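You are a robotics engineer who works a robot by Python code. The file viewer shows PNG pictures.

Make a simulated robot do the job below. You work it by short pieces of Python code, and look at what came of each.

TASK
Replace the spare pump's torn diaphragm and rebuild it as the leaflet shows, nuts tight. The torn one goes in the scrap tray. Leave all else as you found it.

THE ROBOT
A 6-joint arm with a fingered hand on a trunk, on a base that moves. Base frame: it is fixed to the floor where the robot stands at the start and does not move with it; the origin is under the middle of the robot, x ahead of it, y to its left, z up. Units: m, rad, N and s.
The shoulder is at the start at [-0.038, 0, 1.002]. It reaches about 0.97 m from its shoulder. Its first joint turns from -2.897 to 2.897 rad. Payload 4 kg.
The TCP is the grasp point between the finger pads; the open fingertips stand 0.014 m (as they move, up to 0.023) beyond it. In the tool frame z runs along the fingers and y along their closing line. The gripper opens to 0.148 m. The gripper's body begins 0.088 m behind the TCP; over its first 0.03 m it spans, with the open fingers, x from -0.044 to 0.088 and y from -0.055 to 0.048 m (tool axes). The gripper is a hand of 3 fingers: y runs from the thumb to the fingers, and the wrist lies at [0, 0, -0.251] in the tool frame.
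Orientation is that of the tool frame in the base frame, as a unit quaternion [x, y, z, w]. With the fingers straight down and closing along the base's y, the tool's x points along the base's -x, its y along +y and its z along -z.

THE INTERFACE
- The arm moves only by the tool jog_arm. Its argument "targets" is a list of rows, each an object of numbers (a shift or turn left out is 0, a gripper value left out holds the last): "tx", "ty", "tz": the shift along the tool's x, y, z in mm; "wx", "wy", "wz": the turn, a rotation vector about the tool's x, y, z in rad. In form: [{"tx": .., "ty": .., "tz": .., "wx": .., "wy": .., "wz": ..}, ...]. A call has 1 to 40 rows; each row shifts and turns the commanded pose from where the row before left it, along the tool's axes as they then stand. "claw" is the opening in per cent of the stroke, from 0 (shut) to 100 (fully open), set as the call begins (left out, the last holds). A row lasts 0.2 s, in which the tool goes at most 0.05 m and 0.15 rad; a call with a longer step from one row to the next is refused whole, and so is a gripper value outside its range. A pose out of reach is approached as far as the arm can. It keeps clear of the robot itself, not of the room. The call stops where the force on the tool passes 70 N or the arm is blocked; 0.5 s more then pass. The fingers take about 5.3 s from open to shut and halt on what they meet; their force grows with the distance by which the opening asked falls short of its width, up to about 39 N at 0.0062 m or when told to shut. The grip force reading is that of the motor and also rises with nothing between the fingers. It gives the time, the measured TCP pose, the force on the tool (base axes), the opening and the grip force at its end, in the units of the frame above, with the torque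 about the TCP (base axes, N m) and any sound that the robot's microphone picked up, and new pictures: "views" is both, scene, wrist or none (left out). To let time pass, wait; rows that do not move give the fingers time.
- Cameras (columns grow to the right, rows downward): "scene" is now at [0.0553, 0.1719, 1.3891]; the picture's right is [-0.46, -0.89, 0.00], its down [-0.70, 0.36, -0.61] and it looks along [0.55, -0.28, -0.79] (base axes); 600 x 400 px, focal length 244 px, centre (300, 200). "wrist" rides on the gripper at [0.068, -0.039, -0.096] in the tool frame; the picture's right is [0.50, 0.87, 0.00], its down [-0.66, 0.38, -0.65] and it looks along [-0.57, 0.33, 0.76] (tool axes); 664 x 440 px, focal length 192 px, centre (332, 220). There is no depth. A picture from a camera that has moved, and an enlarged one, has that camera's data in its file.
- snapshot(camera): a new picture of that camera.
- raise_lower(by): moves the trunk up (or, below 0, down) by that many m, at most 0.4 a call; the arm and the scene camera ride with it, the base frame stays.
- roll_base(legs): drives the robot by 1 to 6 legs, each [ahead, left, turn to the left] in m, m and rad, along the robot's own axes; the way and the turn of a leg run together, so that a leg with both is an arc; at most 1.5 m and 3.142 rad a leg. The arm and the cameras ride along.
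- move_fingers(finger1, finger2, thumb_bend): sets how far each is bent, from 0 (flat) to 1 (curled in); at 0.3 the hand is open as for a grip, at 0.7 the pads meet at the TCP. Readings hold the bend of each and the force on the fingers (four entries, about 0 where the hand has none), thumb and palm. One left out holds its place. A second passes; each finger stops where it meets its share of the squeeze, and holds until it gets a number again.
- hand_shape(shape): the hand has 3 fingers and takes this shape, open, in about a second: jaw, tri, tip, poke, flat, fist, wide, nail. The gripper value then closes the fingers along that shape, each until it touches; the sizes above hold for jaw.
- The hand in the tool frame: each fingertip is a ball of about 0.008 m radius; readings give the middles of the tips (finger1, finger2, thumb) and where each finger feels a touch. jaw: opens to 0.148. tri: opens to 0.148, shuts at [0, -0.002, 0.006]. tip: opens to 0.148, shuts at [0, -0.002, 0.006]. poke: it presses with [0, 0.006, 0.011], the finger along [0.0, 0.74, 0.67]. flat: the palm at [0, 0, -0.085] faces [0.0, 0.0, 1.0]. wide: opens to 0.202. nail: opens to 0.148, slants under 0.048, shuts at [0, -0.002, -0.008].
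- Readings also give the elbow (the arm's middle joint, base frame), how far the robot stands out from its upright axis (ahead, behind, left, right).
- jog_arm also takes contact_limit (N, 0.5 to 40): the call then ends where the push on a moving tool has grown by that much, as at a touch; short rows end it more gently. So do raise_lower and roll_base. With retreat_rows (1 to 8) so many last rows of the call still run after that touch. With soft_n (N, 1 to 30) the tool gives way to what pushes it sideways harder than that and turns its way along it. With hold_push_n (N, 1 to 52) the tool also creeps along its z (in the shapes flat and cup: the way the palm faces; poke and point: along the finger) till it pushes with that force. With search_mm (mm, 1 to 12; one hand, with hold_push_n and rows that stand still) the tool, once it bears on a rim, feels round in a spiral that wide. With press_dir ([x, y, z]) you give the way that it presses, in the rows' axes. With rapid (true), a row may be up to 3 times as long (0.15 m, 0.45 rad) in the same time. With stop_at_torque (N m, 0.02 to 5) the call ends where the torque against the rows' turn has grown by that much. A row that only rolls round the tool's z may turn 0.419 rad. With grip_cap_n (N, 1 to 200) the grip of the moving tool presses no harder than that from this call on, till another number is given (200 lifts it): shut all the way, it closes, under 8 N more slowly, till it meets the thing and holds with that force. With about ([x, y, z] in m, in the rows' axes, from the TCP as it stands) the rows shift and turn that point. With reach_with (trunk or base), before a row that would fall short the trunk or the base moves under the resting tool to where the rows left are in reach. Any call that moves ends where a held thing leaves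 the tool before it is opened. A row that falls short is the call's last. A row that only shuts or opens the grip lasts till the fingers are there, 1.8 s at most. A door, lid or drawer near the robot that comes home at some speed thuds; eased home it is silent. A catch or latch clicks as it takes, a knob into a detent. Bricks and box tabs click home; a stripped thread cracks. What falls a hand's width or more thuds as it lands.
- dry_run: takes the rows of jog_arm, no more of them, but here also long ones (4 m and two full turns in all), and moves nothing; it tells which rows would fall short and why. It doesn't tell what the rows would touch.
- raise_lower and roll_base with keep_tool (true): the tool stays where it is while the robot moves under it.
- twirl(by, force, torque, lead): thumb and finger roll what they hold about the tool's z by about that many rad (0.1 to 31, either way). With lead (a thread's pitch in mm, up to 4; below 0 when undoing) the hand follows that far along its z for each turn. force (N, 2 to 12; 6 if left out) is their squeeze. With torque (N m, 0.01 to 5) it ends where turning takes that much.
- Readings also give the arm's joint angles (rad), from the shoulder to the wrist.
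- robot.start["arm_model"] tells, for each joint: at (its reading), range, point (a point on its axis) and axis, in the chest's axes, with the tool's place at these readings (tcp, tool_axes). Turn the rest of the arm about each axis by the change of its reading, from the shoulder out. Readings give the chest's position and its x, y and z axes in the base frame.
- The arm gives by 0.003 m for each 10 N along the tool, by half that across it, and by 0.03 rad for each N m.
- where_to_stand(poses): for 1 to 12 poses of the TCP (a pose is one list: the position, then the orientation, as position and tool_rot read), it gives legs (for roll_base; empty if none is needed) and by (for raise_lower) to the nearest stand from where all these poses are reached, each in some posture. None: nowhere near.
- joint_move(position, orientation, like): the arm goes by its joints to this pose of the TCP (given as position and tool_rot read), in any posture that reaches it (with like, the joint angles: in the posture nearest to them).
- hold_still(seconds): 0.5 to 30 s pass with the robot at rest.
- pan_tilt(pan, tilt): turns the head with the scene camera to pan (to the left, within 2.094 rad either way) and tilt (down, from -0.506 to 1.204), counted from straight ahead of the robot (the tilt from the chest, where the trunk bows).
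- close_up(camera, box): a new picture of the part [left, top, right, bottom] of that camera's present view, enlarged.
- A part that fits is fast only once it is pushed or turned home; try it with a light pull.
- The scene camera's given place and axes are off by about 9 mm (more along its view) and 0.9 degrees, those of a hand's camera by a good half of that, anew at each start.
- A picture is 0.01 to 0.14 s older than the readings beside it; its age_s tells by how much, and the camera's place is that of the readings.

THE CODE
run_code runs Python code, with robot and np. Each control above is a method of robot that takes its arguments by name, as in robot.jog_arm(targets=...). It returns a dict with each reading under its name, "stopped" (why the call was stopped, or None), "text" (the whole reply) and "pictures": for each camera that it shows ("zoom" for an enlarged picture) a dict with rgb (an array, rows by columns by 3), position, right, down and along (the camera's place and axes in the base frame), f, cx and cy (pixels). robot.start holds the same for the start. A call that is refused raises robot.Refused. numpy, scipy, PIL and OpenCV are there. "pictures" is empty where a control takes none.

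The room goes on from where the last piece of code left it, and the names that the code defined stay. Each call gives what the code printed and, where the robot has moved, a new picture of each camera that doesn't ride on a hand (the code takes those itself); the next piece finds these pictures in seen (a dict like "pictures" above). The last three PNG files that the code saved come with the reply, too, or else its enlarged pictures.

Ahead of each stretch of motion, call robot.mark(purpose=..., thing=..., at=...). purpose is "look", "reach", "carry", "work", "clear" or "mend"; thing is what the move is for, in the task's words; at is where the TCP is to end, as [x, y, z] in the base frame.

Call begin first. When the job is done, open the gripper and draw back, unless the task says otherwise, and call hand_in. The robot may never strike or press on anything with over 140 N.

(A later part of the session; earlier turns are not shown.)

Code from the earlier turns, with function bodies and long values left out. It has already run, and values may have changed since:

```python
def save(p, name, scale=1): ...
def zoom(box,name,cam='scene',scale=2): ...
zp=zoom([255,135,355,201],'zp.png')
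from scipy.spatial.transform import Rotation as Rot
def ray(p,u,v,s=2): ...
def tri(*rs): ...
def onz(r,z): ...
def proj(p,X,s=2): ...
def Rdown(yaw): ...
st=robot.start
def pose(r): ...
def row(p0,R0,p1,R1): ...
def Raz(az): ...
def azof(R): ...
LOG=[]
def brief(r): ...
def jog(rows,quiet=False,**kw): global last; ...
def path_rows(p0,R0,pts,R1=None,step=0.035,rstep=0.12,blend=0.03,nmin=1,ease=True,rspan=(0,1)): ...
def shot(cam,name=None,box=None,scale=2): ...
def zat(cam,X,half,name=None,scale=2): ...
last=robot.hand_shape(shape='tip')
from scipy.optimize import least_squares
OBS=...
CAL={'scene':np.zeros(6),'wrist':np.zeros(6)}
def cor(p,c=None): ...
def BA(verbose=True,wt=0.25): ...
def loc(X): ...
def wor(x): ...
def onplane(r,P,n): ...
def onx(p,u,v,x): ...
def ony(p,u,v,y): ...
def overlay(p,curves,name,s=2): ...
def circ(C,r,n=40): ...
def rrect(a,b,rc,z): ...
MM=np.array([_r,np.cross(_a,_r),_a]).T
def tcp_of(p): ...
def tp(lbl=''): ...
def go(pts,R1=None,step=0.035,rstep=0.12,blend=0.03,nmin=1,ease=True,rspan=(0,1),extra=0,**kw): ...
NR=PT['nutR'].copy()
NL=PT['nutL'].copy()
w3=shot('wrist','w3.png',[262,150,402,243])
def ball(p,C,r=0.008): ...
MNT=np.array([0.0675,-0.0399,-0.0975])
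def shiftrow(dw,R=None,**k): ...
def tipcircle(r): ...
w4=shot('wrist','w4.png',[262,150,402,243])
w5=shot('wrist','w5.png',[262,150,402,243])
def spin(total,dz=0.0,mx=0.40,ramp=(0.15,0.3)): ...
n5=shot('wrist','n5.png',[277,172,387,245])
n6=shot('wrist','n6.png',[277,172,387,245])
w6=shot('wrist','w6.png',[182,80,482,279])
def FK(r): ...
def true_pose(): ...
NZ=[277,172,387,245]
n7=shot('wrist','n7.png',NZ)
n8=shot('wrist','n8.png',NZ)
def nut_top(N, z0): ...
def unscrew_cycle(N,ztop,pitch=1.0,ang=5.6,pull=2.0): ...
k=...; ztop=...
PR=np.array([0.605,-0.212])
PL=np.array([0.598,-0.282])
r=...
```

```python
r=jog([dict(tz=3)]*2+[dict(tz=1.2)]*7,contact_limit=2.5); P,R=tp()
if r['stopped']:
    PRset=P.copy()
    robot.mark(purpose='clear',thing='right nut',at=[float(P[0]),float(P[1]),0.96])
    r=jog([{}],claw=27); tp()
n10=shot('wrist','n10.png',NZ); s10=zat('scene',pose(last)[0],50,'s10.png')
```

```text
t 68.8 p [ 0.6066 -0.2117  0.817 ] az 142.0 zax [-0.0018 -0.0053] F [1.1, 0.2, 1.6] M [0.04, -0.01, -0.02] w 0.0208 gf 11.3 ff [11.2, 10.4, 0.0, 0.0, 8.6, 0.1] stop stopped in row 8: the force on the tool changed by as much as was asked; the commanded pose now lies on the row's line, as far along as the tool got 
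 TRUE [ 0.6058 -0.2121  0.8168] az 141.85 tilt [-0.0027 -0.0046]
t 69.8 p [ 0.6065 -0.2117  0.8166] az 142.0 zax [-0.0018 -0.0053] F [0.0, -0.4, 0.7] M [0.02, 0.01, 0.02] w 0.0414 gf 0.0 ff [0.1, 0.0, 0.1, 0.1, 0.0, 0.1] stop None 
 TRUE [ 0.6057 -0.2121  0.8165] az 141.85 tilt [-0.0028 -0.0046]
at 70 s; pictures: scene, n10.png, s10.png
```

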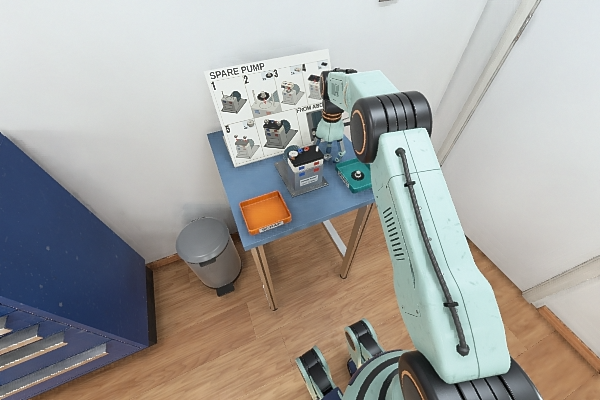

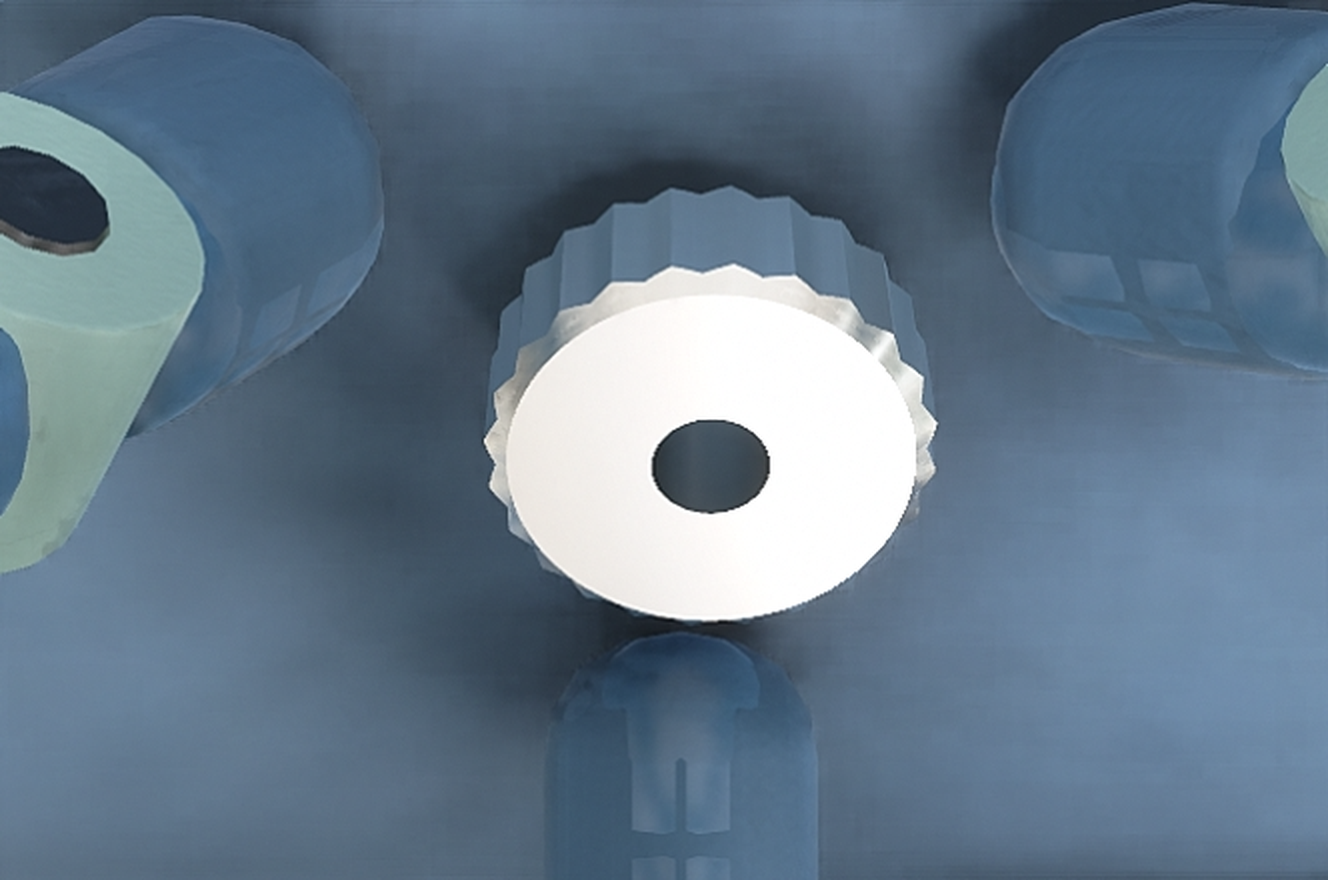

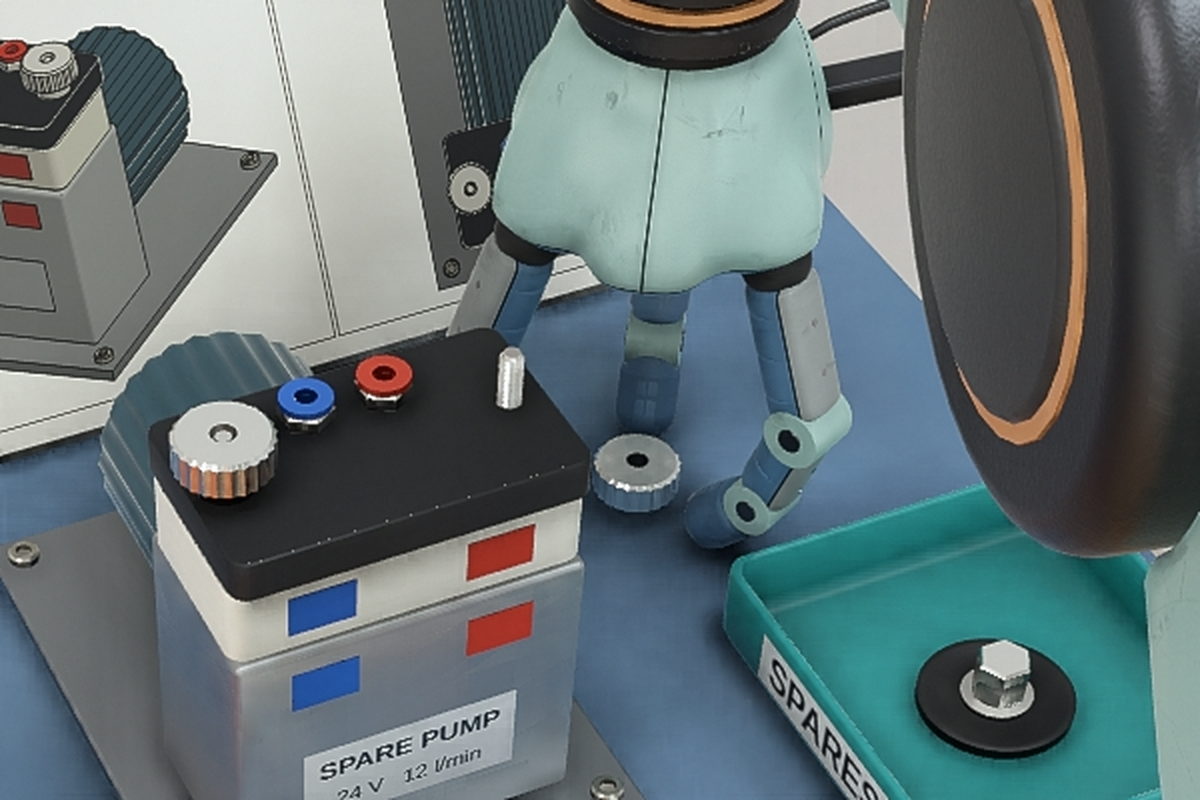

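```python
def j7az(r=None):
    # unwrapped azimuth of the tool's y from the joints
    r=r or last; q=r['joint angles']; est=np.degrees(-q[6]-q[0])-0.7; a=azof(pose(r)[1]); return a+360*np.round((est-a)/360)
def goaz(pts,az1,step=0.035,rstep=0.38,blend=0.03,nmin=1,ease=True,rspan=(0,1),extra=0,level=True,**kw):
    p0,R0=true_pose(); a0=azof(R0); a0+=360*np.round((j7az()-a0)/360)
    P=[p0]+[np.array(q,float) for q in pts]; D=[P[0]]
    for i in range(1,len(P)-1):
        a,b,c=P[i-1],P[i],P[i+1]; la=np.linalg.norm(b-a); lc=np.linalg.norm(c-b)
        k=min(blend,la/(1 if i==1 else 2),lc/(1 if i==len(P)-2 else 2))*0.999; s=b+(a-b)/la*k; e=b+(c-b)/lc*k
        for t in np.linspace(0,1,9): D.append((1-t)**2*s+2*t*(1-t)*b+t*t*e)
    D.append(P[-1]); D=np.array(D); S=np.r_[0,np.cumsum(np.linalg.norm(np.diff(D,axis=0),axis=1))]
    k=1.35 if ease else 1; ang=abs(np.radians(az1-a0))/(rspan[1]-rspan[0])
    n=int(max(nmin,np.ceil(S[-1]*k/step),np.ceil(ang*k/rstep))); ts=np.linspace(0,1,n+1)
    if ease: ts=0.3*ts+0.7*(3*ts**2-2*ts**3)
    Q=[np.array([np.interp(t*S[-1],S,D[:,j]) for j in range(3)]) for t in ts]
    RR=[Raz(a0+(az1-a0)*float(np.clip((t-rspan[0])/(rspan[1]-rspan[0]),0,1))) for t in ts]
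    rows=[row(Q[i],RR[i],Q[i+1],RR[i+1]) for i in range(n)]
    for q in rows: q.pop('wx'); q.pop('wy')
    return jog(rows+[{}]*extra,**kw)
print(j7az())
robot.mark(purpose='reach',thing='left nut',at=[float(NL[0]),float(NL[1]),0.937])
P,R=true_pose()
try:
    r=goaz([[P[0],P[1],0.985],[NL[0],NL[1],0.985],[NL[0],NL[1],0.955]],-170,rspan=(0.2,0.95),blend=0.035)
except robot.Refused as e: print('refused',e)
tp(); print(last['joint angles'])
n11=shot('wrist','n11.png',[262,130,402,223])
```

```text
141.95171180804593
refused row 8 steps farther than a row can; nothing moved
 TRUE [ 0.6057 -0.2121  0.8165] az 141.85 tilt [-0.0028 -0.0046]
[0.328, 0.857, 0.0, 0.901, 0.063, 1.201, -2.82]
at 70 s; pictures: scene, n11.png
```

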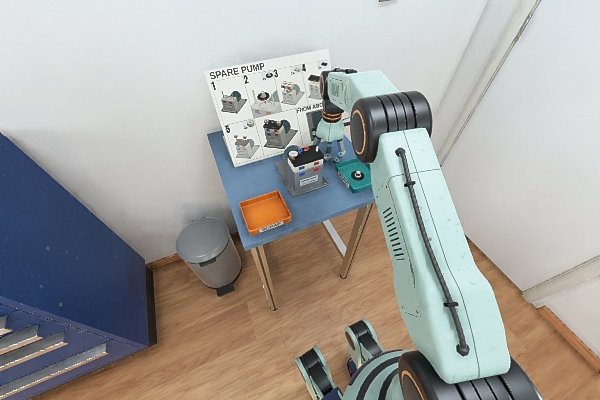

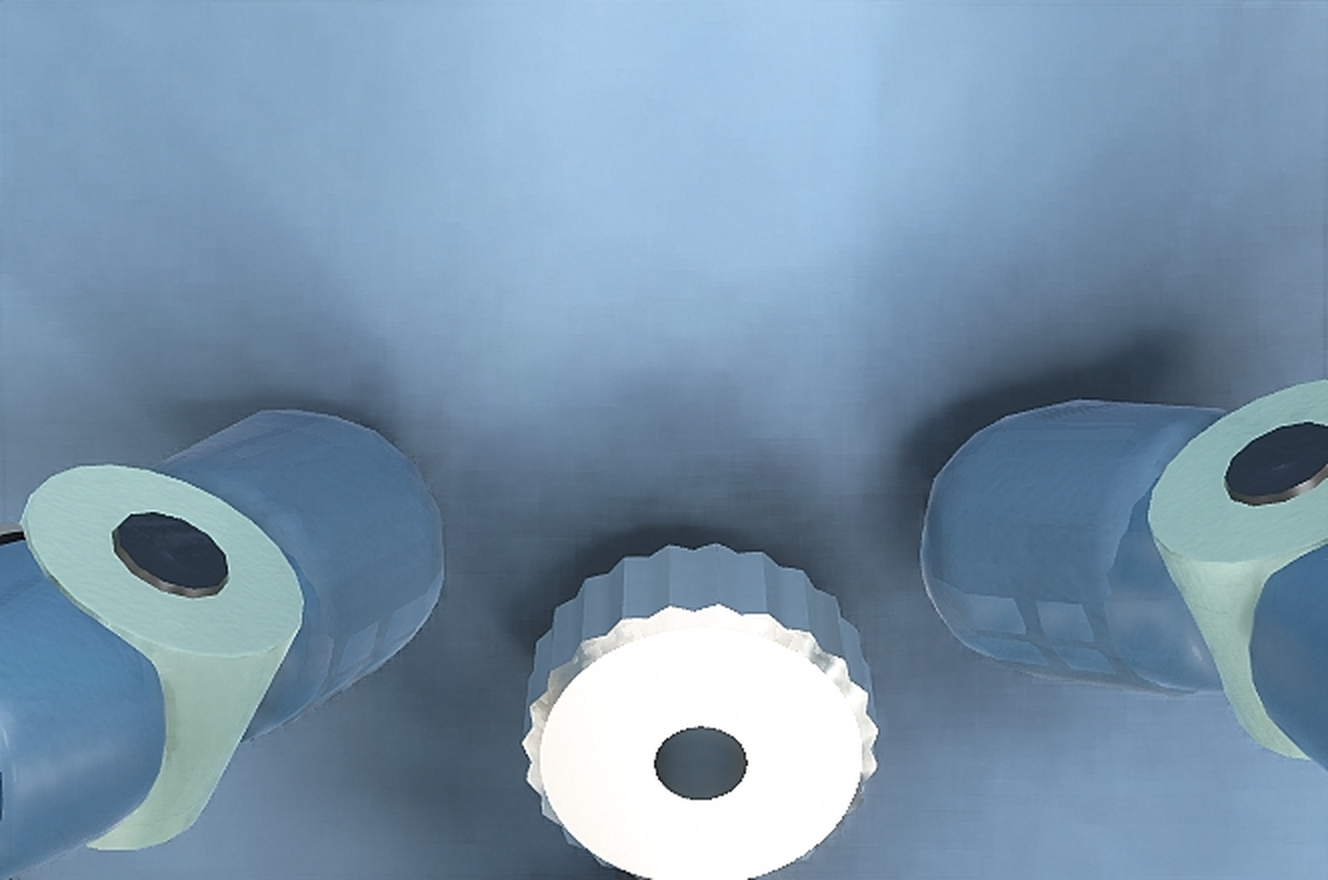

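```python
def goaz(pts,az1,step=0.035,blend=0.03,nmin=1,skip0=0.0,skip1=0.0,extra=0,**kw):
    p0,R0=true_pose(); a0=azof(R0); a0+=360*np.round((j7az()-a0)/360)
    P=[p0]+[np.array(q,float) for q in pts]; D=[P[0]]
    for i in range(1,len(P)-1):
        a,b,c=P[i-1],P[i],P[i+1]; la=np.linalg.norm(b-a); lc=np.linalg.norm(c-b)
        k=min(blend,la/(1 if i==1 else 2),lc/(1 if i==len(P)-2 else 2))*0.999; s=b+(a-b)/la*k; e=b+(c-b)/lc*k
        for t in np.linspace(0,1,9): D.append((1-t)**2*s+2*t*(1-t)*b+t*t*e)
    D.append(P[-1]); D=np.array(D); S=np.r_[0,np.cumsum(np.linalg.norm(np.diff(D,axis=0),axis=1))]
    ang=np.radians(az1-a0); n=int(max(nmin,np.ceil(S[-1]*1.35/step)))
    while True:
        ts=np.linspace(0,1,n+1); ts=0.3*ts+0.7*(3*ts**2-2*ts**3)
        Q=np.array([[np.interp(t*S[-1],S,D[:,j]) for j in range(3)] for t in ts])
        lat=np.linalg.norm(np.diff(Q,axis=0)[:,:2],axis=1)>1e-7
        cap=np.where(lat,0.147,0.33); cap[(ts[:-1]*S[-1]<skip0-1e-9)|((1-ts[1:])*S[-1]<skip1-1e-9)]=0
        c=np.r_[0,cap,0]
        for i in range(1,n+1): c[i]=min(c[i],c[i-1]+0.1)
        for i in range(n,0,-1): c[i]=min(c[i],c[i+1]+0.1)
        cap=c[1:-1]
        if cap.sum()>=abs(ang) and cap.sum()>0 or n>=40: break
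        n+=1
    A=a0+(az1-a0)*np.r_[0,np.cumsum(cap)]/max(cap.sum(),1e-9)
    rows=[row(Q[i],Raz(A[i]),Q[i+1],Raz(A[i+1])) for i in range(n)]
    for q,l in zip(rows,lat):
        q.pop('wx'); q.pop('wy')
        if not l: q.pop('tx'); q.pop('ty')
    return jog(rows+[{}]*extra,**kw)
P,R=true_pose()
r=goaz([[P[0],P[1],0.985],[NL[0],NL[1],0.985],[NL[0],NL[1],0.955]],-170,skip0=0.02,blend=0.035)
tp(); print(last['joint angles'])
n11=shot('wrist','n11.png',[262,130,402,223])
```

```text
Traceback (most recent call last):
  File "code27", line 29, in <module>
    r=goaz([[P[0],P[1],0.985],[NL[0],NL[1],0.985],[NL[0],NL[1],0.955]],-170,skip0=0.02,blend=0.035)
  File "code27", line 27, in goaz
    return jog(rows+[{}]*extra,**kw)
  File "code9", line 11, in jog
    r=robot.jog_arm(targets=rows,**kw); last=r; LOG.append({k:v for k,v in r.items() if k!='pictures'})
Refused: row 6 steps farther than a row can; nothing moved
at 70 s; pictures: scene
```

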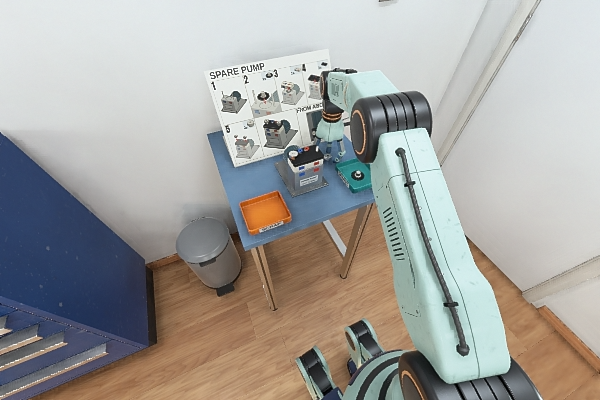

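```python
def goaz(pts,az1,step=0.035,blend=0.03,nmin=1,skip0=0.0,skip1=0.0,extra=0,**kw):
    p0,R0=true_pose(); a0=azof(R0); a0+=360*np.round((j7az()-a0)/360)
    P=[p0]+[np.array(q,float) for q in pts]; D=[P[0]]
    for i in range(1,len(P)-1):
        a,b,c=P[i-1],P[i],P[i+1]; la=np.linalg.norm(b-a); lc=np.linalg.norm(c-b)
        k=min(blend,la/(1 if i==1 else 2),lc/(1 if i==len(P)-2 else 2))*0.999; s=b+(a-b)/la*k; e=b+(c-b)/lc*k
        for t in np.linspace(0,1,9): D.append((1-t)**2*s+2*t*(1-t)*b+t*t*e)
    D.append(P[-1]); D=np.array(D); S=np.r_[0,np.cumsum(np.linalg.norm(np.diff(D,axis=0),axis=1))]
    if az1 is None: az1=a0
    ang=np.radians(az1-a0); n=int(max(nmin,np.ceil(S[-1]*1.35/step)))
    while True:
        ts=np.linspace(0,1,n+1); ts=0.3*ts+0.7*(3*ts**2-2*ts**3)
        Q=np.array([[np.interp(t*S[-1],S,D[:,j]) for j in range(3)] for t in ts])
        cap=np.full(n,0.148); cap[(ts[:-1]*S[-1]<skip0-1e-9)|((1-ts[1:])*S[-1]<skip1-1e-9)]=0
        c=np.r_[0,cap,0]
        for i in range(1,n+1): c[i]=min(c[i],c[i-1]+0.1)
        for i in range(n,0,-1): c[i]=min(c[i],c[i+1]+0.1)
        cap=c[1:-1]
        if cap.sum()>=abs(ang) and cap.sum()>0 or n>=40: break
        n+=1
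    A=a0+(az1-a0)*np.r_[0,np.cumsum(cap)]/max(cap.sum(),1e-9)
    rows=[row(Q[i],Raz(A[i]),Q[i+1],Raz(A[i+1])) for i in range(n)]
    for q in rows: q.pop('wx'); q.pop('wy')
    return jog(rows+[{}]*extra,**kw)
P,R=true_pose()
r=goaz([[P[0],P[1],0.985],[NL[0],NL[1],0.985],[NL[0],NL[1],0.955]],-170,skip0=0.004,blend=0.035)
tp(); print(last['joint angles'])
n11=shot('wrist','n11.png',[262,130,402,223])
```

```text
t 78.2 p [ 0.5444 -0.0484  0.9552] az -169.7 zax [-0.001  -0.0044] F [0.3, -0.6, -0.4] M [0.0, 0.02, -0.04] w 0.0419 gf 0.0 ff [0.1, 0.0, 0.1, 0.1, 0.0, 0.1] stop None 
 TRUE [ 0.5446 -0.0491  0.9554] az -169.71 tilt [ 0.001 -0.004]
[0.089, 0.414, 0.0, 1.302, 0.014, 1.227, 2.869]
at 78 s; pictures: scene, n11.png
```

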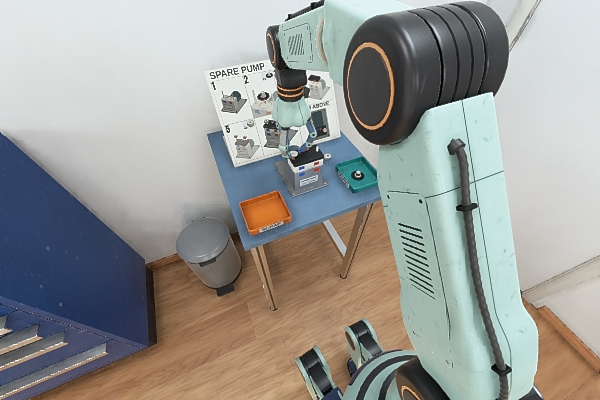

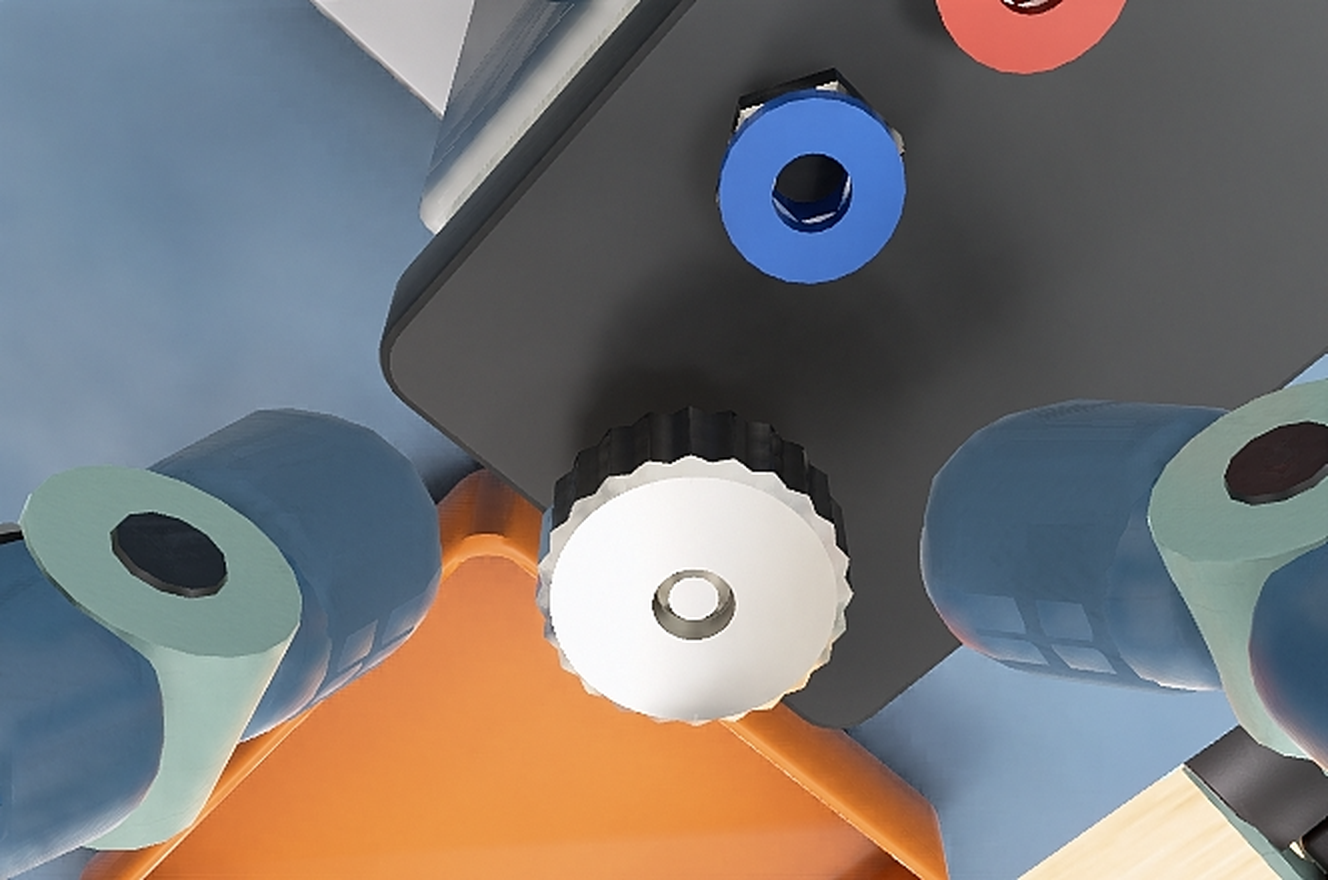

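```python
def avgpose(p):
    for r_ in [st]+LOG:
        if np.allclose(r_['position'],p['tcp'][0],atol=1e-7) and (pose(r_)[1].inv()*p['tcp'][1]).magnitude()<1e-6: break
    else: raise Exception('no log')
    L=[pose(r_),FK(r_)]+([tcp_of(p)] if p['cam']=='wrist' else [])
    return np.mean([l[0] for l in L],0),Rot.concatenate([l[1] for l in L]).mean()
OBS['nutR']+=[(w3,633,569),(w4,659,588),(n6,687,430),(n7,695,465)]
OBS['studR']=[(w3,633,561),(w4,660,580),(n5,657,478),(n6,687,419),(n7,696,453),(n8,692,438),(s10,512,352)]
OBS['nutL']+=[(w6,462,804),(n11,694,604)]
OBS['blueport']+=[(w5,1069,838),(n6,127,715),(n7,117,750),(n11,811,193)]
OBS['redport']+=[(w5,867,758),(n6,271,528),(n8,513,699)]
OBS['screwFR']+=[(w6,815,305)]
OBS['plateFR']+=[(w6,857,294)]
OBS['red_hi_br']+=[(w5,860,61)]
OBS['red_hi_bl']+=[(w5,1038,155)]
OBS['lab_tl']+=[(w5,1322,149)]
OBS['blue_lo_br']+=[(w5,1256,165)]
OBS['nutRtable']=[(n10,711,466),(s10,637,460)]
for k in ('tableFL','tableFR'): OBS.pop(k,None)
SC=cor(zp); SCp=SC['position'].copy(); SCR=Rot.from_matrix(np.array([SC['right'],SC['down'],SC['along']]).T)
WCp=MNT+MM@CAL['wrist'][:3]; WCR=Rot.from_matrix(MM)*Rot.from_rotvec(CAL['wrist'][3:])
def mk(P,R,p): M=R.as_matrix(); return dict(position=P,right=M[:,0],down=M[:,1],along=M[:,2],f=p['f'],cx=p['cx'],cy=p['cy'])
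def key(p): return tuple(np.round(p['tcp'][0],5))
def BA2(show=True):
    global SCp,SCR,WCp,WCR
    views={}
    for n in OBS:
        for p,u,v in OBS[n]:
            if p['cam']=='wrist' and key(p) not in views: views[key(p)]=avgpose(p)
    ks=list(views); names=list(OBS)
    def cams(x):
        sp,sR=SCp+x[:3],SCR*Rot.from_rotvec(x[3:6]); wp,wR=WCp+x[6:9],WCR*Rot.from_rotvec(x[9:12]); out={'s':(sp,sR.as_matrix())}
        for i,k in enumerate(ks):
            d=x[12+6*i:18+6*i]; P=views[k][0]+d[:3]; R=Rot.from_rotvec(d[3:])*views[k][1]; out[k]=(P+R.apply(wp),(R*wR).as_matrix())
        return out
    def cam(C,p):
        P,M=C['s' if p['cam']=='scene' else key(p)]; return dict(position=P,right=M[:,0],down=M[:,1],along=M[:,2],f=p['f'],cx=p['cx'],cy=p['cy'])
    m=12+6*len(ks); C0=cams(np.zeros(m)); X0=np.array([tri(*[ray(cam(C0,p),u,v) for p,u,v in OBS[n]])[0] for n in names])
    def res(x,sh=False):
        C=cams(x); out=[]
        for n,X in zip(names,x[m:].reshape(-1,3)):
            e=np.ravel([proj(cam(C,p),X)-[u,v] for p,u,v in OBS[n]]); out+=list(e/1.3)
            if sh: print(n,X,np.round(e,0))
        out+=list((x[12:m].reshape(-1,6)/[.00045,.00045,.00045,.0012,.0012,.0012]).ravel())+list(x[:12]/0.01)
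        return np.array(out)
    s=least_squares(res,np.r_[np.zeros(m),X0.ravel()],x_scale=0.001,loss='soft_l1',f_scale=2)
    if show: res(s.x,True); print(np.round(s.x[12:m].reshape(-1,6)*1000,1))
    x=s.x; print('sd',np.sqrt(np.diag(np.linalg.inv(s.jac.T@s.jac)))[6:12]*1000)
    SCp,SCR=SCp+x[:3],SCR*Rot.from_rotvec(x[3:6]); WCp,WCR=WCp+x[6:9],WCR*Rot.from_rotvec(x[9:12])
    print('wrist cam in tool',WCp,WCR.as_matrix().T)
    return dict(zip(names,x[m:].reshape(-1,3)))
PT=BA2()
def tcam(p): return mk(WCp,WCR,p)
def cor(p,c=None):
    if p['cam']=='scene': return mk(SCp,SCR,p)
    P,R=p['fit'] if 'fit' in p else avgpose(p); return mk(P+R.apply(WCp),R*WCR,p)
print('axis in n7',proj(tcam(n7),[0,0,0.001]))
print('nut L in tool',onz(ray(tcam(n11),694,604),0.9554-PT['nutL'][2]))
```

```text
screwFR [ 0.5026 -0.1418  0.8067] [ 1.  1. -0.  1.  0. -0.  1.  0.  0. -1.]
screwFL [ 0.5088 -0.0299  0.8069] [0. 0. 1. 0. 0. 1.]
screwBR [ 0.6558 -0.1505  0.806 ] [-0. -0.  0.  1. -0. -1.]
plateFR [ 0.4935 -0.1495  0.8037] [-0. -0. -1. -0.  1.  0. -1. -1. -0. -0.]
plateFL [ 0.5008 -0.0213  0.8038] [ 0.  0.  1.  0. -0. -0.  0.  1.]
nutL [ 0.5435 -0.0501  0.9345] [ 1.  0. -0. -0.  1. -0.  1.  1. -0. -1.]
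nutR [ 0.5393 -0.1256  0.9346] [ 0. -0.  0.  0.  1.  0.  0. -0.  1. -0.  0.  0.  1. -0.]
blueport [ 0.5561 -0.078   0.9256] [-0.  1. -1. -0. -0. -0. -1. -0. -1. -0.  0.  0.  0.  1.]
redport [ 0.5548 -0.0991  0.9258] [ 1.  1. -0.  1.  0. -0.  0. -2.  0.  2.]
lab_tl [ 0.5149 -0.0563  0.8476] [ 0.  1.  1.  0.  0.  0. -0.  0.]
lab_bl [ 0.515  -0.0563  0.8217] [-1. -1. -0. -1. -0. -1.]
lab_br [ 0.5114 -0.1161  0.8223] [-1. -0.  1. -0. -1.  0.]
lab_tr [ 0.5118 -0.1162  0.8474] [-0. -0. -0. -0. -0. -0.]
blue_lo_tl [ 0.5154 -0.0534  0.8778] [ 0.  0.  0. -0.  0.  0.]
blue_lo_br [ 0.5142 -0.0713  0.8658] [-0.  0. -0.  2.  0. -0. -0. -1.]
blue_hi_bl [ 0.517  -0.0534  0.8904] [-1. -2. -1. -1. -0. -1.]
red_lo_tr [ 0.512  -0.1191  0.8774] [-0.  0.  0. -0. -0.  0.]
red_lo_bl [ 0.5128 -0.1011  0.8657] [-0. -0. -0. -1.  1.  0. -1. -0.]
red_hi_br [ 0.5134 -0.1192  0.8899] [-1. -1. -0. -0. -0.  0.  0. -0.]
red_hi_bl [ 0.5143 -0.1012  0.89  ] [-0. -1. -0. -1. -1. -1. -0. -0.  0.  1.]
hex [ 0.483  -0.2553  0.8209] [ 1. -0.  1.  0. -1. -0.  1.  0.]
scrap_tr [0.4216 0.045  0.8208] [-0. -0.  0. -0.]
scrap_tl [0.4257 0.115  0.8208] [ 0.  0. -0.  0.]
leafBR [ 0.6901 -0.322   0.804 ] [-0. -0. -0. -0. -0.  1. -0. -1.]
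leafBL [0.7123 0.0958 0.8057] [0. 0. 0. 0.]
sp_lab1 [ 0.4521 -0.1974  0.8203] [-0.  0. -0.  0.]
sp_lab2 [ 0.5221 -0.2024  0.8199] [ 0. -0.  0. -0.]
studR [ 0.5393 -0.1256  0.9336] [ 0.  0. -1. -0.  0.  0.  0.  1. -1.  0. -0. -1.  0.  1.]
nutRtable [ 0.6044 -0.2117  0.8157] [-0.  0.  0.  0.]
[[-0.1  0.2 -0.2  0.5  0.7  0.2]
 [-0.1 -0.2  0.2 -0.2 -0.4 -0.2]
 [ 0.  -0.  -0.1 -0.2  0.2  0.3]
 [ 0.2 -0.7 -0.2 -0.3 -0.1 -0.3]
 [-0.5  0.  -0.  -0.1  0.1 -0.2]
 [ 0.   0.2 -0.1  0.  -0.  -0. ]
 [-0.2  0.1 -0.1 -0.   0.  -0. ]
 [ 0.   0.2  0.2  0.1 -0.   0.1]
 [ 0.2 -0.2 -0.2 -0.4  0.  -0.2]
 [ 0.3  0.2  0.5  0.4 -0.2  0.3]
 [ 0.   0.   0.   0.  -0.  -0. ]]
sd [0.3417 0.3159 7.0582 1.2796 1.3487 1.6737]
wrist cam in tool [ 0.0687 -0.0406 -0.1016] [[ 0.4971  0.8677  0.0018]
 [-0.6565  0.3775 -0.6531]
 [-0.5673  0.3235  0.7573]]
axis in n7 [687.3428 461.1274]
nut L in tool [0.0007 0.0008 0.0209]
at 78 s; pictures: none, as the robot has not moved
```

```python
NR=PT['nutR'].copy(); NL=PT['nutL'].copy()
r=jog([dict(tx=0.7,ty=0.8,tz=4),dict(tz=6),dict(tz=5),dict(tz=3.4)],claw=25); P,R=tp()
robot.mark(purpose='work',thing='left nut',at=[float(NL[0]),float(NL[1]),0.943])
r=jog([{},{}],claw=0,grip_cap_n=24); tp(); print(r['fingertips'],r.get('touch'))
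n12=shot('wrist','n12.png',NZ)
r=jog(spin(-5.6,dz=-2.0,ramp=(0.06,0.15,0.3))+[{},{}],stop_at_torque=1.2); tp(); print(r['fingertips'],r.get('touch'),r.get('mean force'))
n13=shot('wrist','n13.png',NZ); s13=zat('scene',NL,50,'s13.png')
```

```text
t 79.3 p [ 0.5421 -0.0496  0.9354] az -169.7 zax [-0.001  -0.0044] F [-0.2, -0.1, 0.6] M [-0.01, 0.01, -0.01] w 0.0365 gf 0.1 ff [0.0, 0.0, 0.0, 0.1, 0.1, 0.0] stop None 
 TRUE [ 0.5425 -0.0504  0.9355] az -169.77 tilt [ 0.0003 -0.004 ]
t 81.1 p [ 0.5441 -0.0492  0.9355] az -169.7 zax [-0.001  -0.0044] F [-0.1, 1.5, -0.3] M [0.02, -0.03, 0.03] w 0.0208 gf 24.4 ff [20.8, 20.6, 0.1, 0.1, 21.8, 0.0] stop None 
 TRUE [ 0.5437 -0.0501  0.9353] az -169.75 tilt [ 0.0004 -0.0038]
[[0.0152, 0.0078, 0.0048], [-0.0136, 0.0074, 0.0049], [-0.0006, -0.0162, 0.0054]] [[0.0113, 0.006, 0.0051], [-0.01, 0.0068, 0.0051], [0.0001, -0.0123, 0.0048]]
t 85.2 p [ 0.543  -0.0489  0.9375] az 151.1 zax [-0.0007 -0.0027] F [-2.7, -1.7, -3.9] M [0.0, -0.02, 0.0] w 0.0203 gf 24.4 ff [23.0, 19.8, 0.0, 0.1, 21.6, 0.0] stop None 
 TRUE [ 0.5434 -0.0493  0.9369] az 151.18 tilt [-0.0007 -0.0029]
[[0.0152, 0.0078, 0.0048], [-0.0136, 0.0074, 0.0049], [-0.0006, -0.0162, 0.0054]] [[0.0117, 0.0063, 0.0054], [-0.0092, 0.0054, 0.0051], [0.0003, -0.0127, 0.0053]] [-2.78, -1.83, -3.62]
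at 85 s; pictures: scene, n12.png, n13.png, s13.png
```

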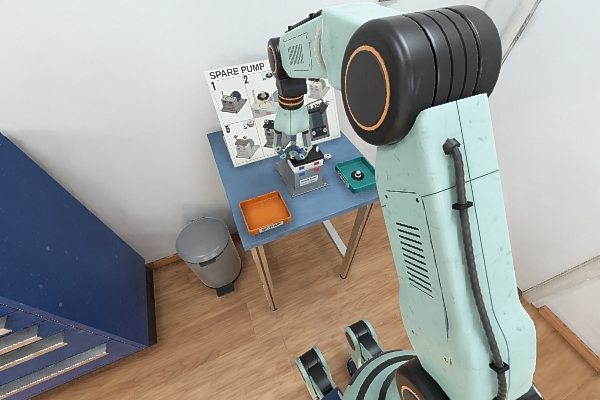

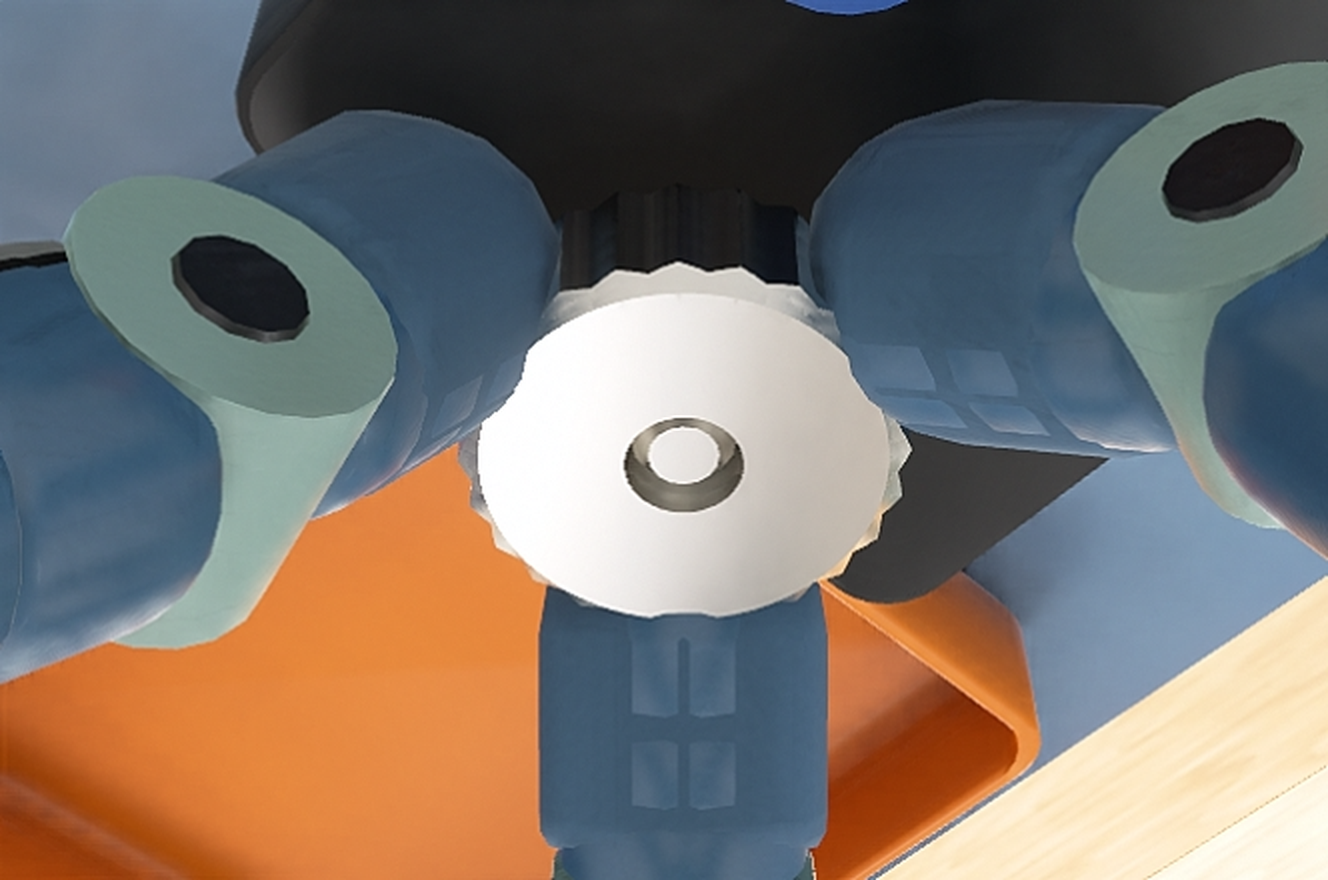

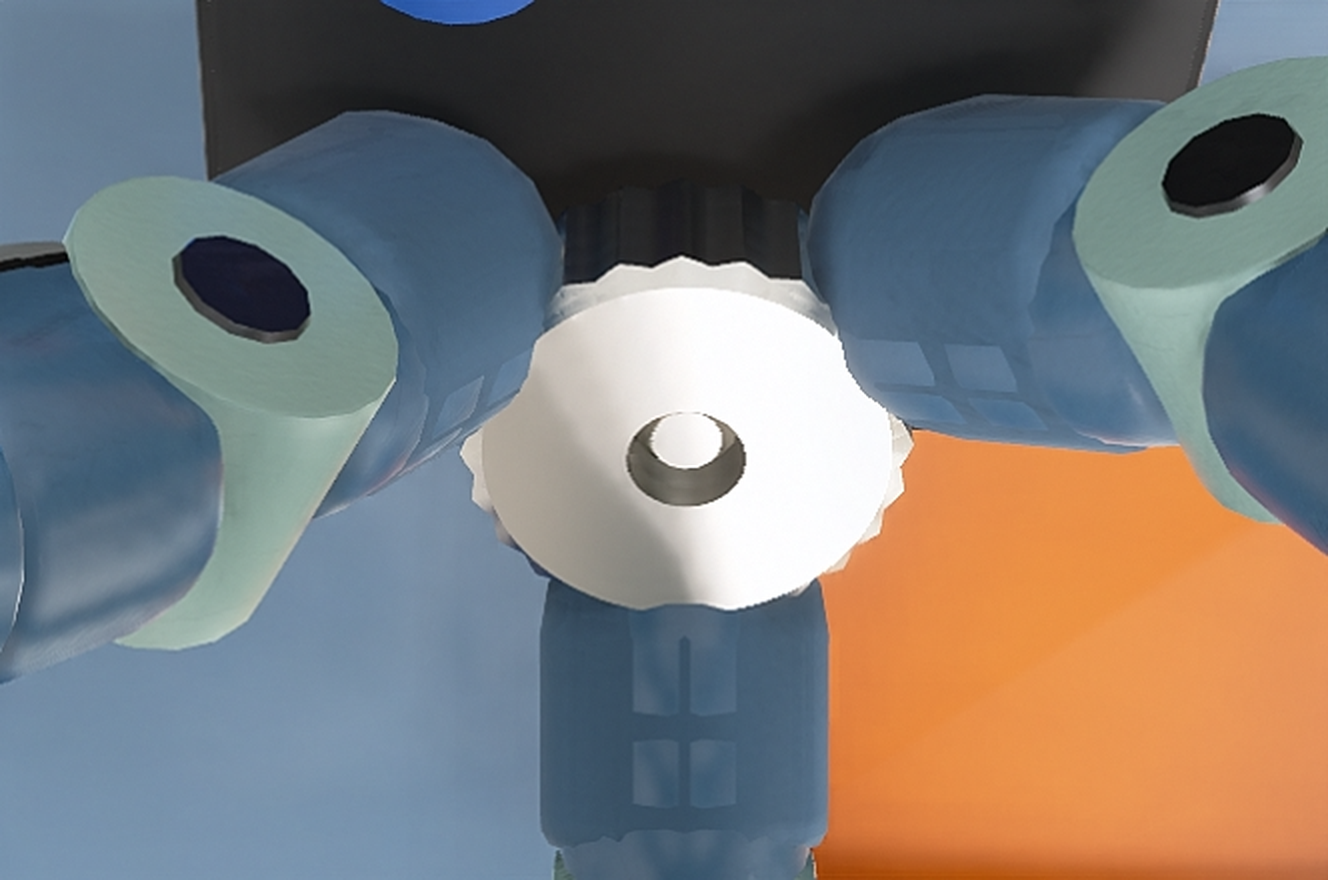

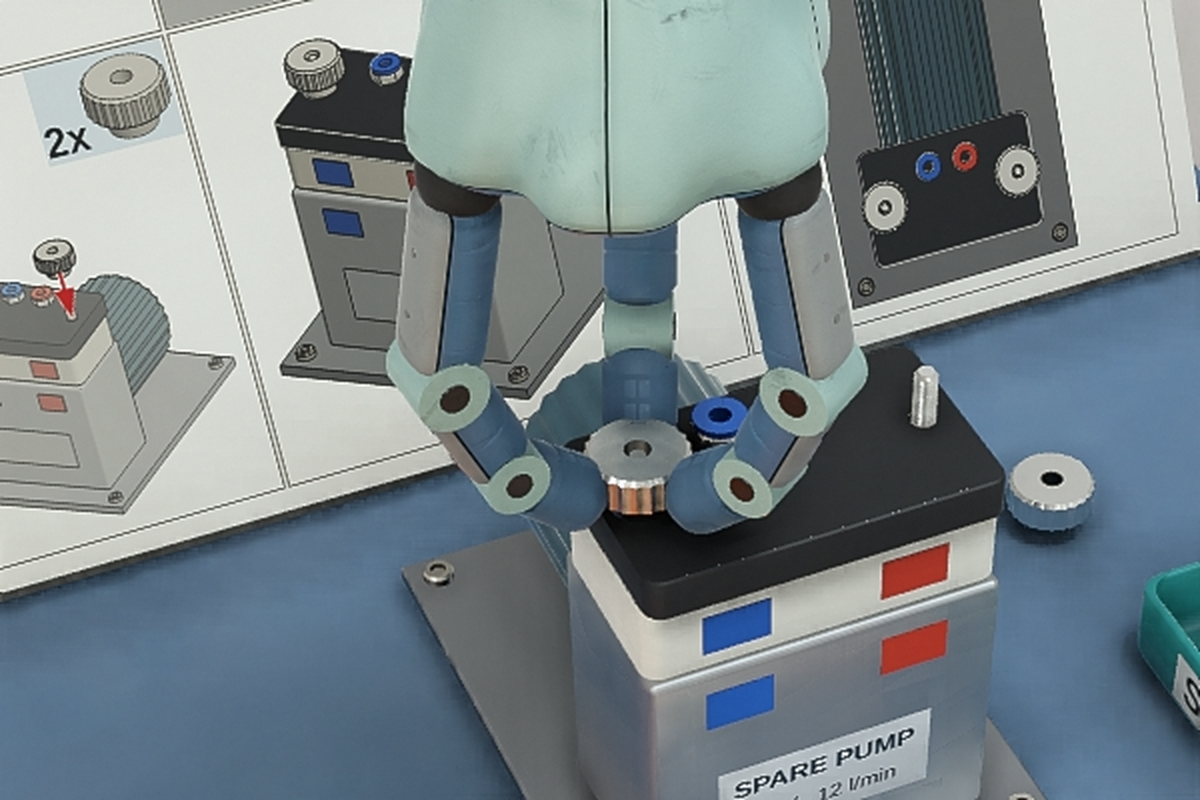

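```python
ztop=0.9354
for k in range(5):
    r=unscrew_cycle(NL,ztop-0.001); ztop+=0.00089
    if r['stopped'] or (r['mean force'][2]>-1.5 and k>=2): break
print(k,ztop)
n14=shot('wrist','n14.png',NZ); s14=zat('scene',NL,50,'s14.png')
```

```text
open: err [ 0.4 -0.7 -1.1] ff [0.1, 0.0, 0.1, 0.1, 0.0, 0.1] None
 turned: t 96.2 [ 0.5435 -0.0503  0.9376] az 151 F [-1.66, -2.12, -1.06] [-2.3, -1.6, -1.4] w 0.0217 ff [11.9, 9.7, 0.1, 0.0, 12.3, 0.0] tipz [0.0068, 0.0059, 0.0053] None None
 open: err [-1.4  0.7 -1. ] ff [0.1, 0.0, 0.1, 0.1, 0.0, 0.0] None
 turned: t 105.6 [ 0.5431 -0.051   0.9379] az 151 F [3.59, 0.32, -1.41] [4.0, -1.5, -2.0] w 0.0204 ff [11.9, 10.5, 0.1, 0.0, 14.3, 0.0] tipz [0.0066, 0.0047, 0.0064] None None
 open: err [ 0.9  0.4 -0.4] ff [0.1, 0.0, 0.0, 0.0, 0.0, 0.0] None
 turned: t 116.2 [ 0.5432 -0.0501  0.9404] az 151 F [-2.58, -0.25, -6.53] [-2.5, 0.3, -6.7] w 0.0204 ff [12.6, 11.5, 0.0, 0.0, 11.2, 0.0] tipz [0.0059, 0.0057, 0.0049] None None
 open: err [ 0.3  1.2 -0.5] ff [0.1, 0.1, 0.1, 0.0, 0.1, 0.0] None
 turned: t 126.5 [ 0.5427 -0.0495  0.9427] az 151 F [0.27, -0.39, -0.29] [0.2, 0.3, -0.8] w 0.0205 ff [13.5, 13.0, 0.0, 0.0, 11.7, 0.0] tipz [0.0047, 0.0068, 0.0051] None None
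3 0.9389599999999998
at 127 s; pictures: scene, n14.png, s14.png
```

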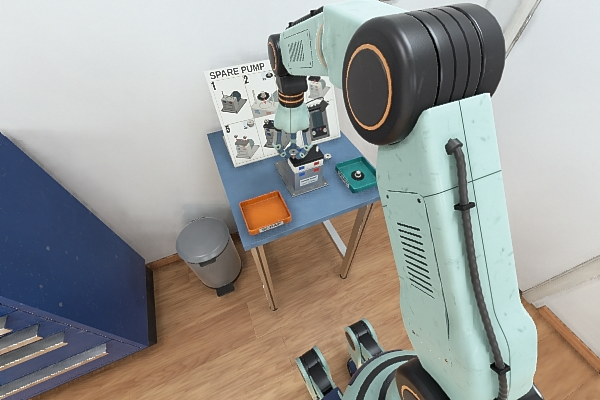

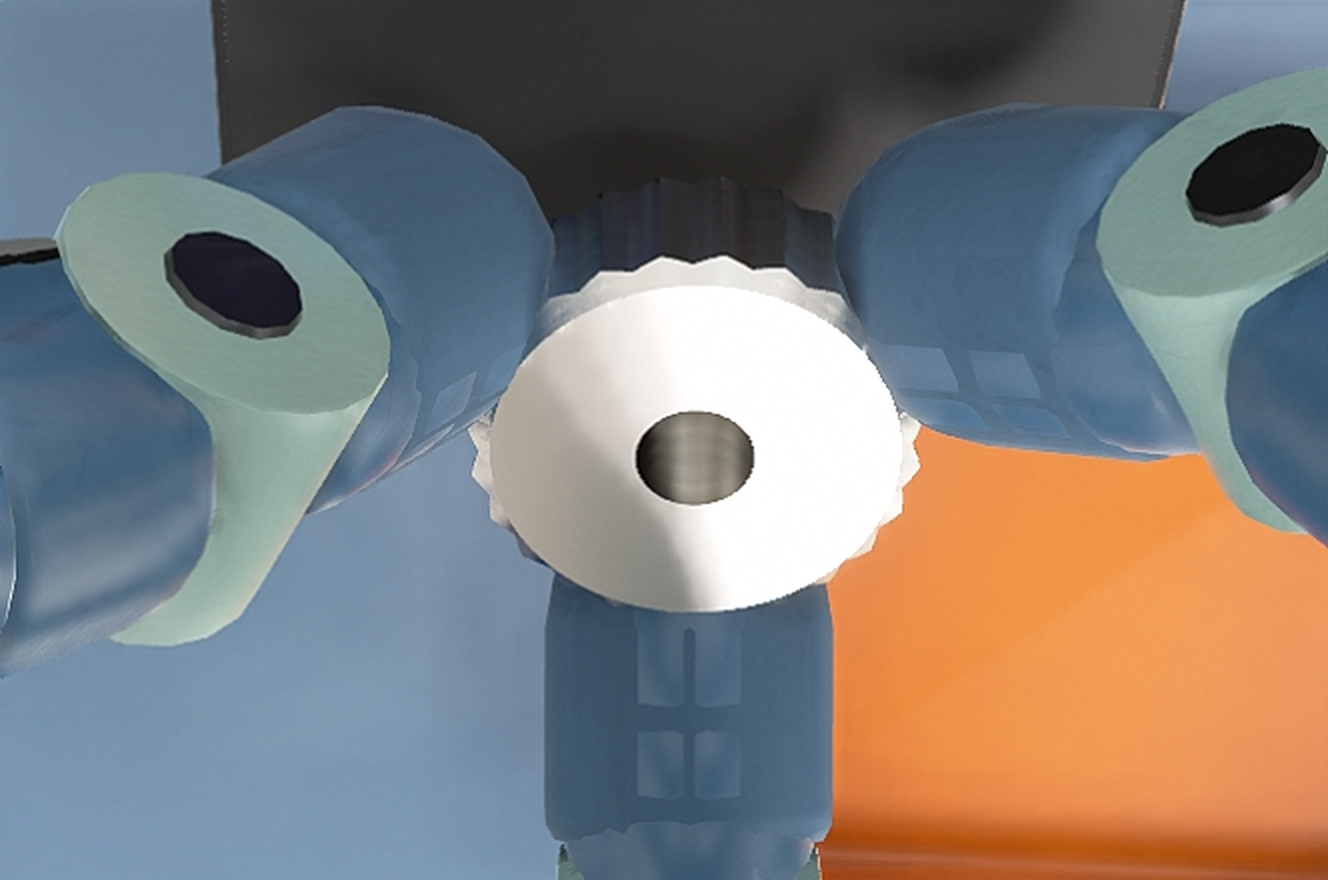

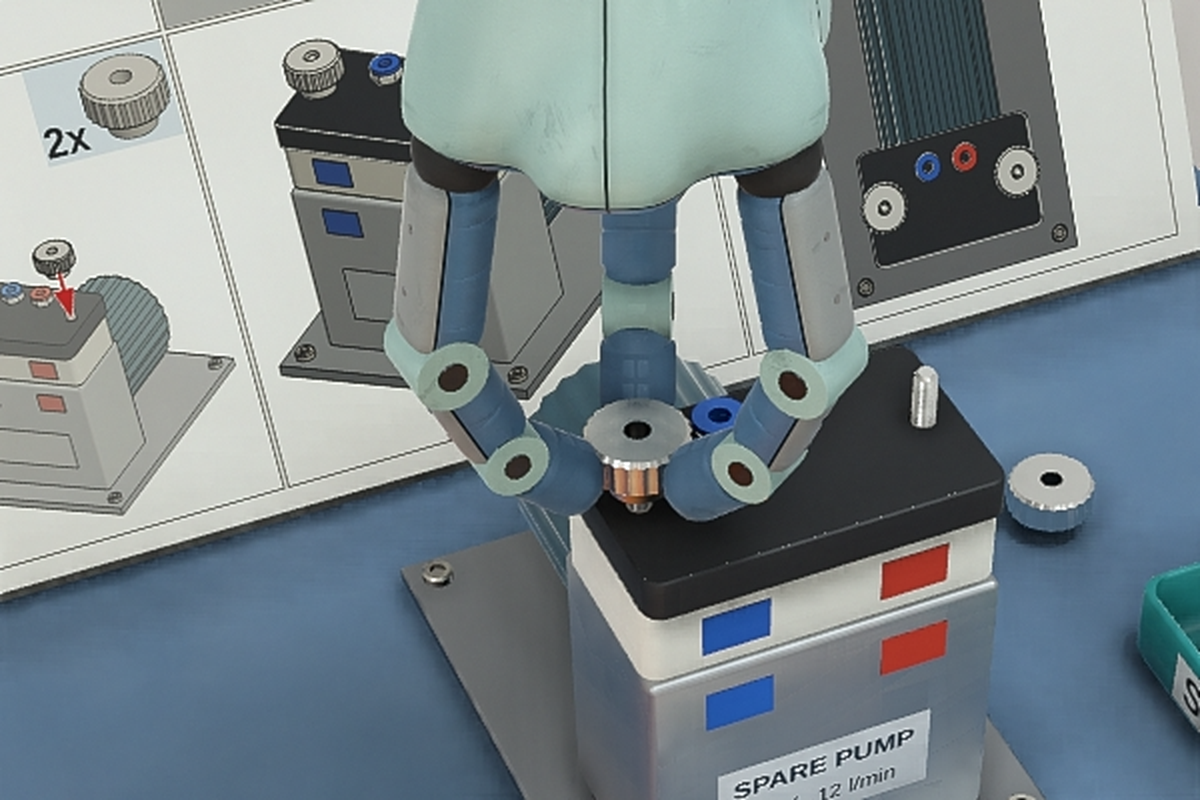

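```python
robot.mark(purpose='carry',thing='left nut',at=[PL[0],PL[1],0.817])
r=jog([shiftrow([0,0,5]),shiftrow([0,0,5]),shiftrow([0,0,5])],contact_limit=6)
if not r['stopped']:
    P,R=tp()
    r=goaz([[P[0],P[1],P[2]+0.018],[PL[0],PL[1],0.965],[PL[0],PL[1],0.825]],130,blend=0.07); tp()
    r=jog([dict(tz=2.5)]*2+[dict(tz=1.2)]*7,contact_limit=2.5); P,R=tp()
    if r['stopped']:
        PLset=P.copy()
        robot.mark(purpose='clear',thing='left nut',at=[float(P[0]),float(P[1]),0.96])
        r=jog([{}],claw=27); tp()
n15=shot('wrist','n15.png',NZ); s15=zat('scene',[0.56,-0.16,0.88],60,'s15.png')
```

```text
t 127.5 p [ 0.5422 -0.0486  0.9586] az 150.8 zax [0. 0.] F [0.6, -0.5, 0.0] M [-0.02, 0.01, 0.03] w 0.0206 gf 14.0 ff [13.5, 13.2, 0.1, 0.1, 12.2, 0.0] stop None 
 TRUE [ 0.5423 -0.049   0.9577] az 150.81 tilt [ 0.0003 -0.0003]
t 131.0 p [ 0.5995 -0.2837  0.8259] az 130.1 zax [ 0.007  -0.0017] F [-0.3, -1.0, 0.2] M [0.0, 0.02, -0.01] w 0.0209 gf 14.1 ff [14.0, 12.8, 0.0, 0.0, 11.4, 0.1] stop None 
 TRUE [ 0.5986 -0.2847  0.8251] az 130.07 tilt [ 0.0057 -0.0027]
t 133.2 p [ 0.6008 -0.2814  0.8163] az 130.1 zax [ 0.007  -0.0017] F [1.0, 0.0, 1.2] M [-0.01, -0.01, 0.0] w 0.021 gf 14.2 ff [13.8, 12.7, 0.0, 0.0, 11.0, 0.1] stop stopped in row 9: the force on the tool changed by as much as was asked; the commanded pose now lies on the row's line, as far along as the tool got 
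 TRUE [ 0.6    -0.2823  0.816 ] az 130.12 tilt [ 0.0057 -0.003 ]
t 134.2 p [ 0.6007 -0.2815  0.816 ] az 130.1 zax [ 0.007  -0.0017] F [-0.5, 0.6, -0.1] M [0.01, 0.04, 0.0] w 0.0414 gf 0.1 ff [0.0, 0.1, 0.0, 0.0, 0.0, 0.0] stop None 
 TRUE [ 0.5999 -0.2824  0.8158] az 130.12 tilt [ 0.0056 -0.003 ]
at 134 s; pictures: scene, n15.png, s15.png
```

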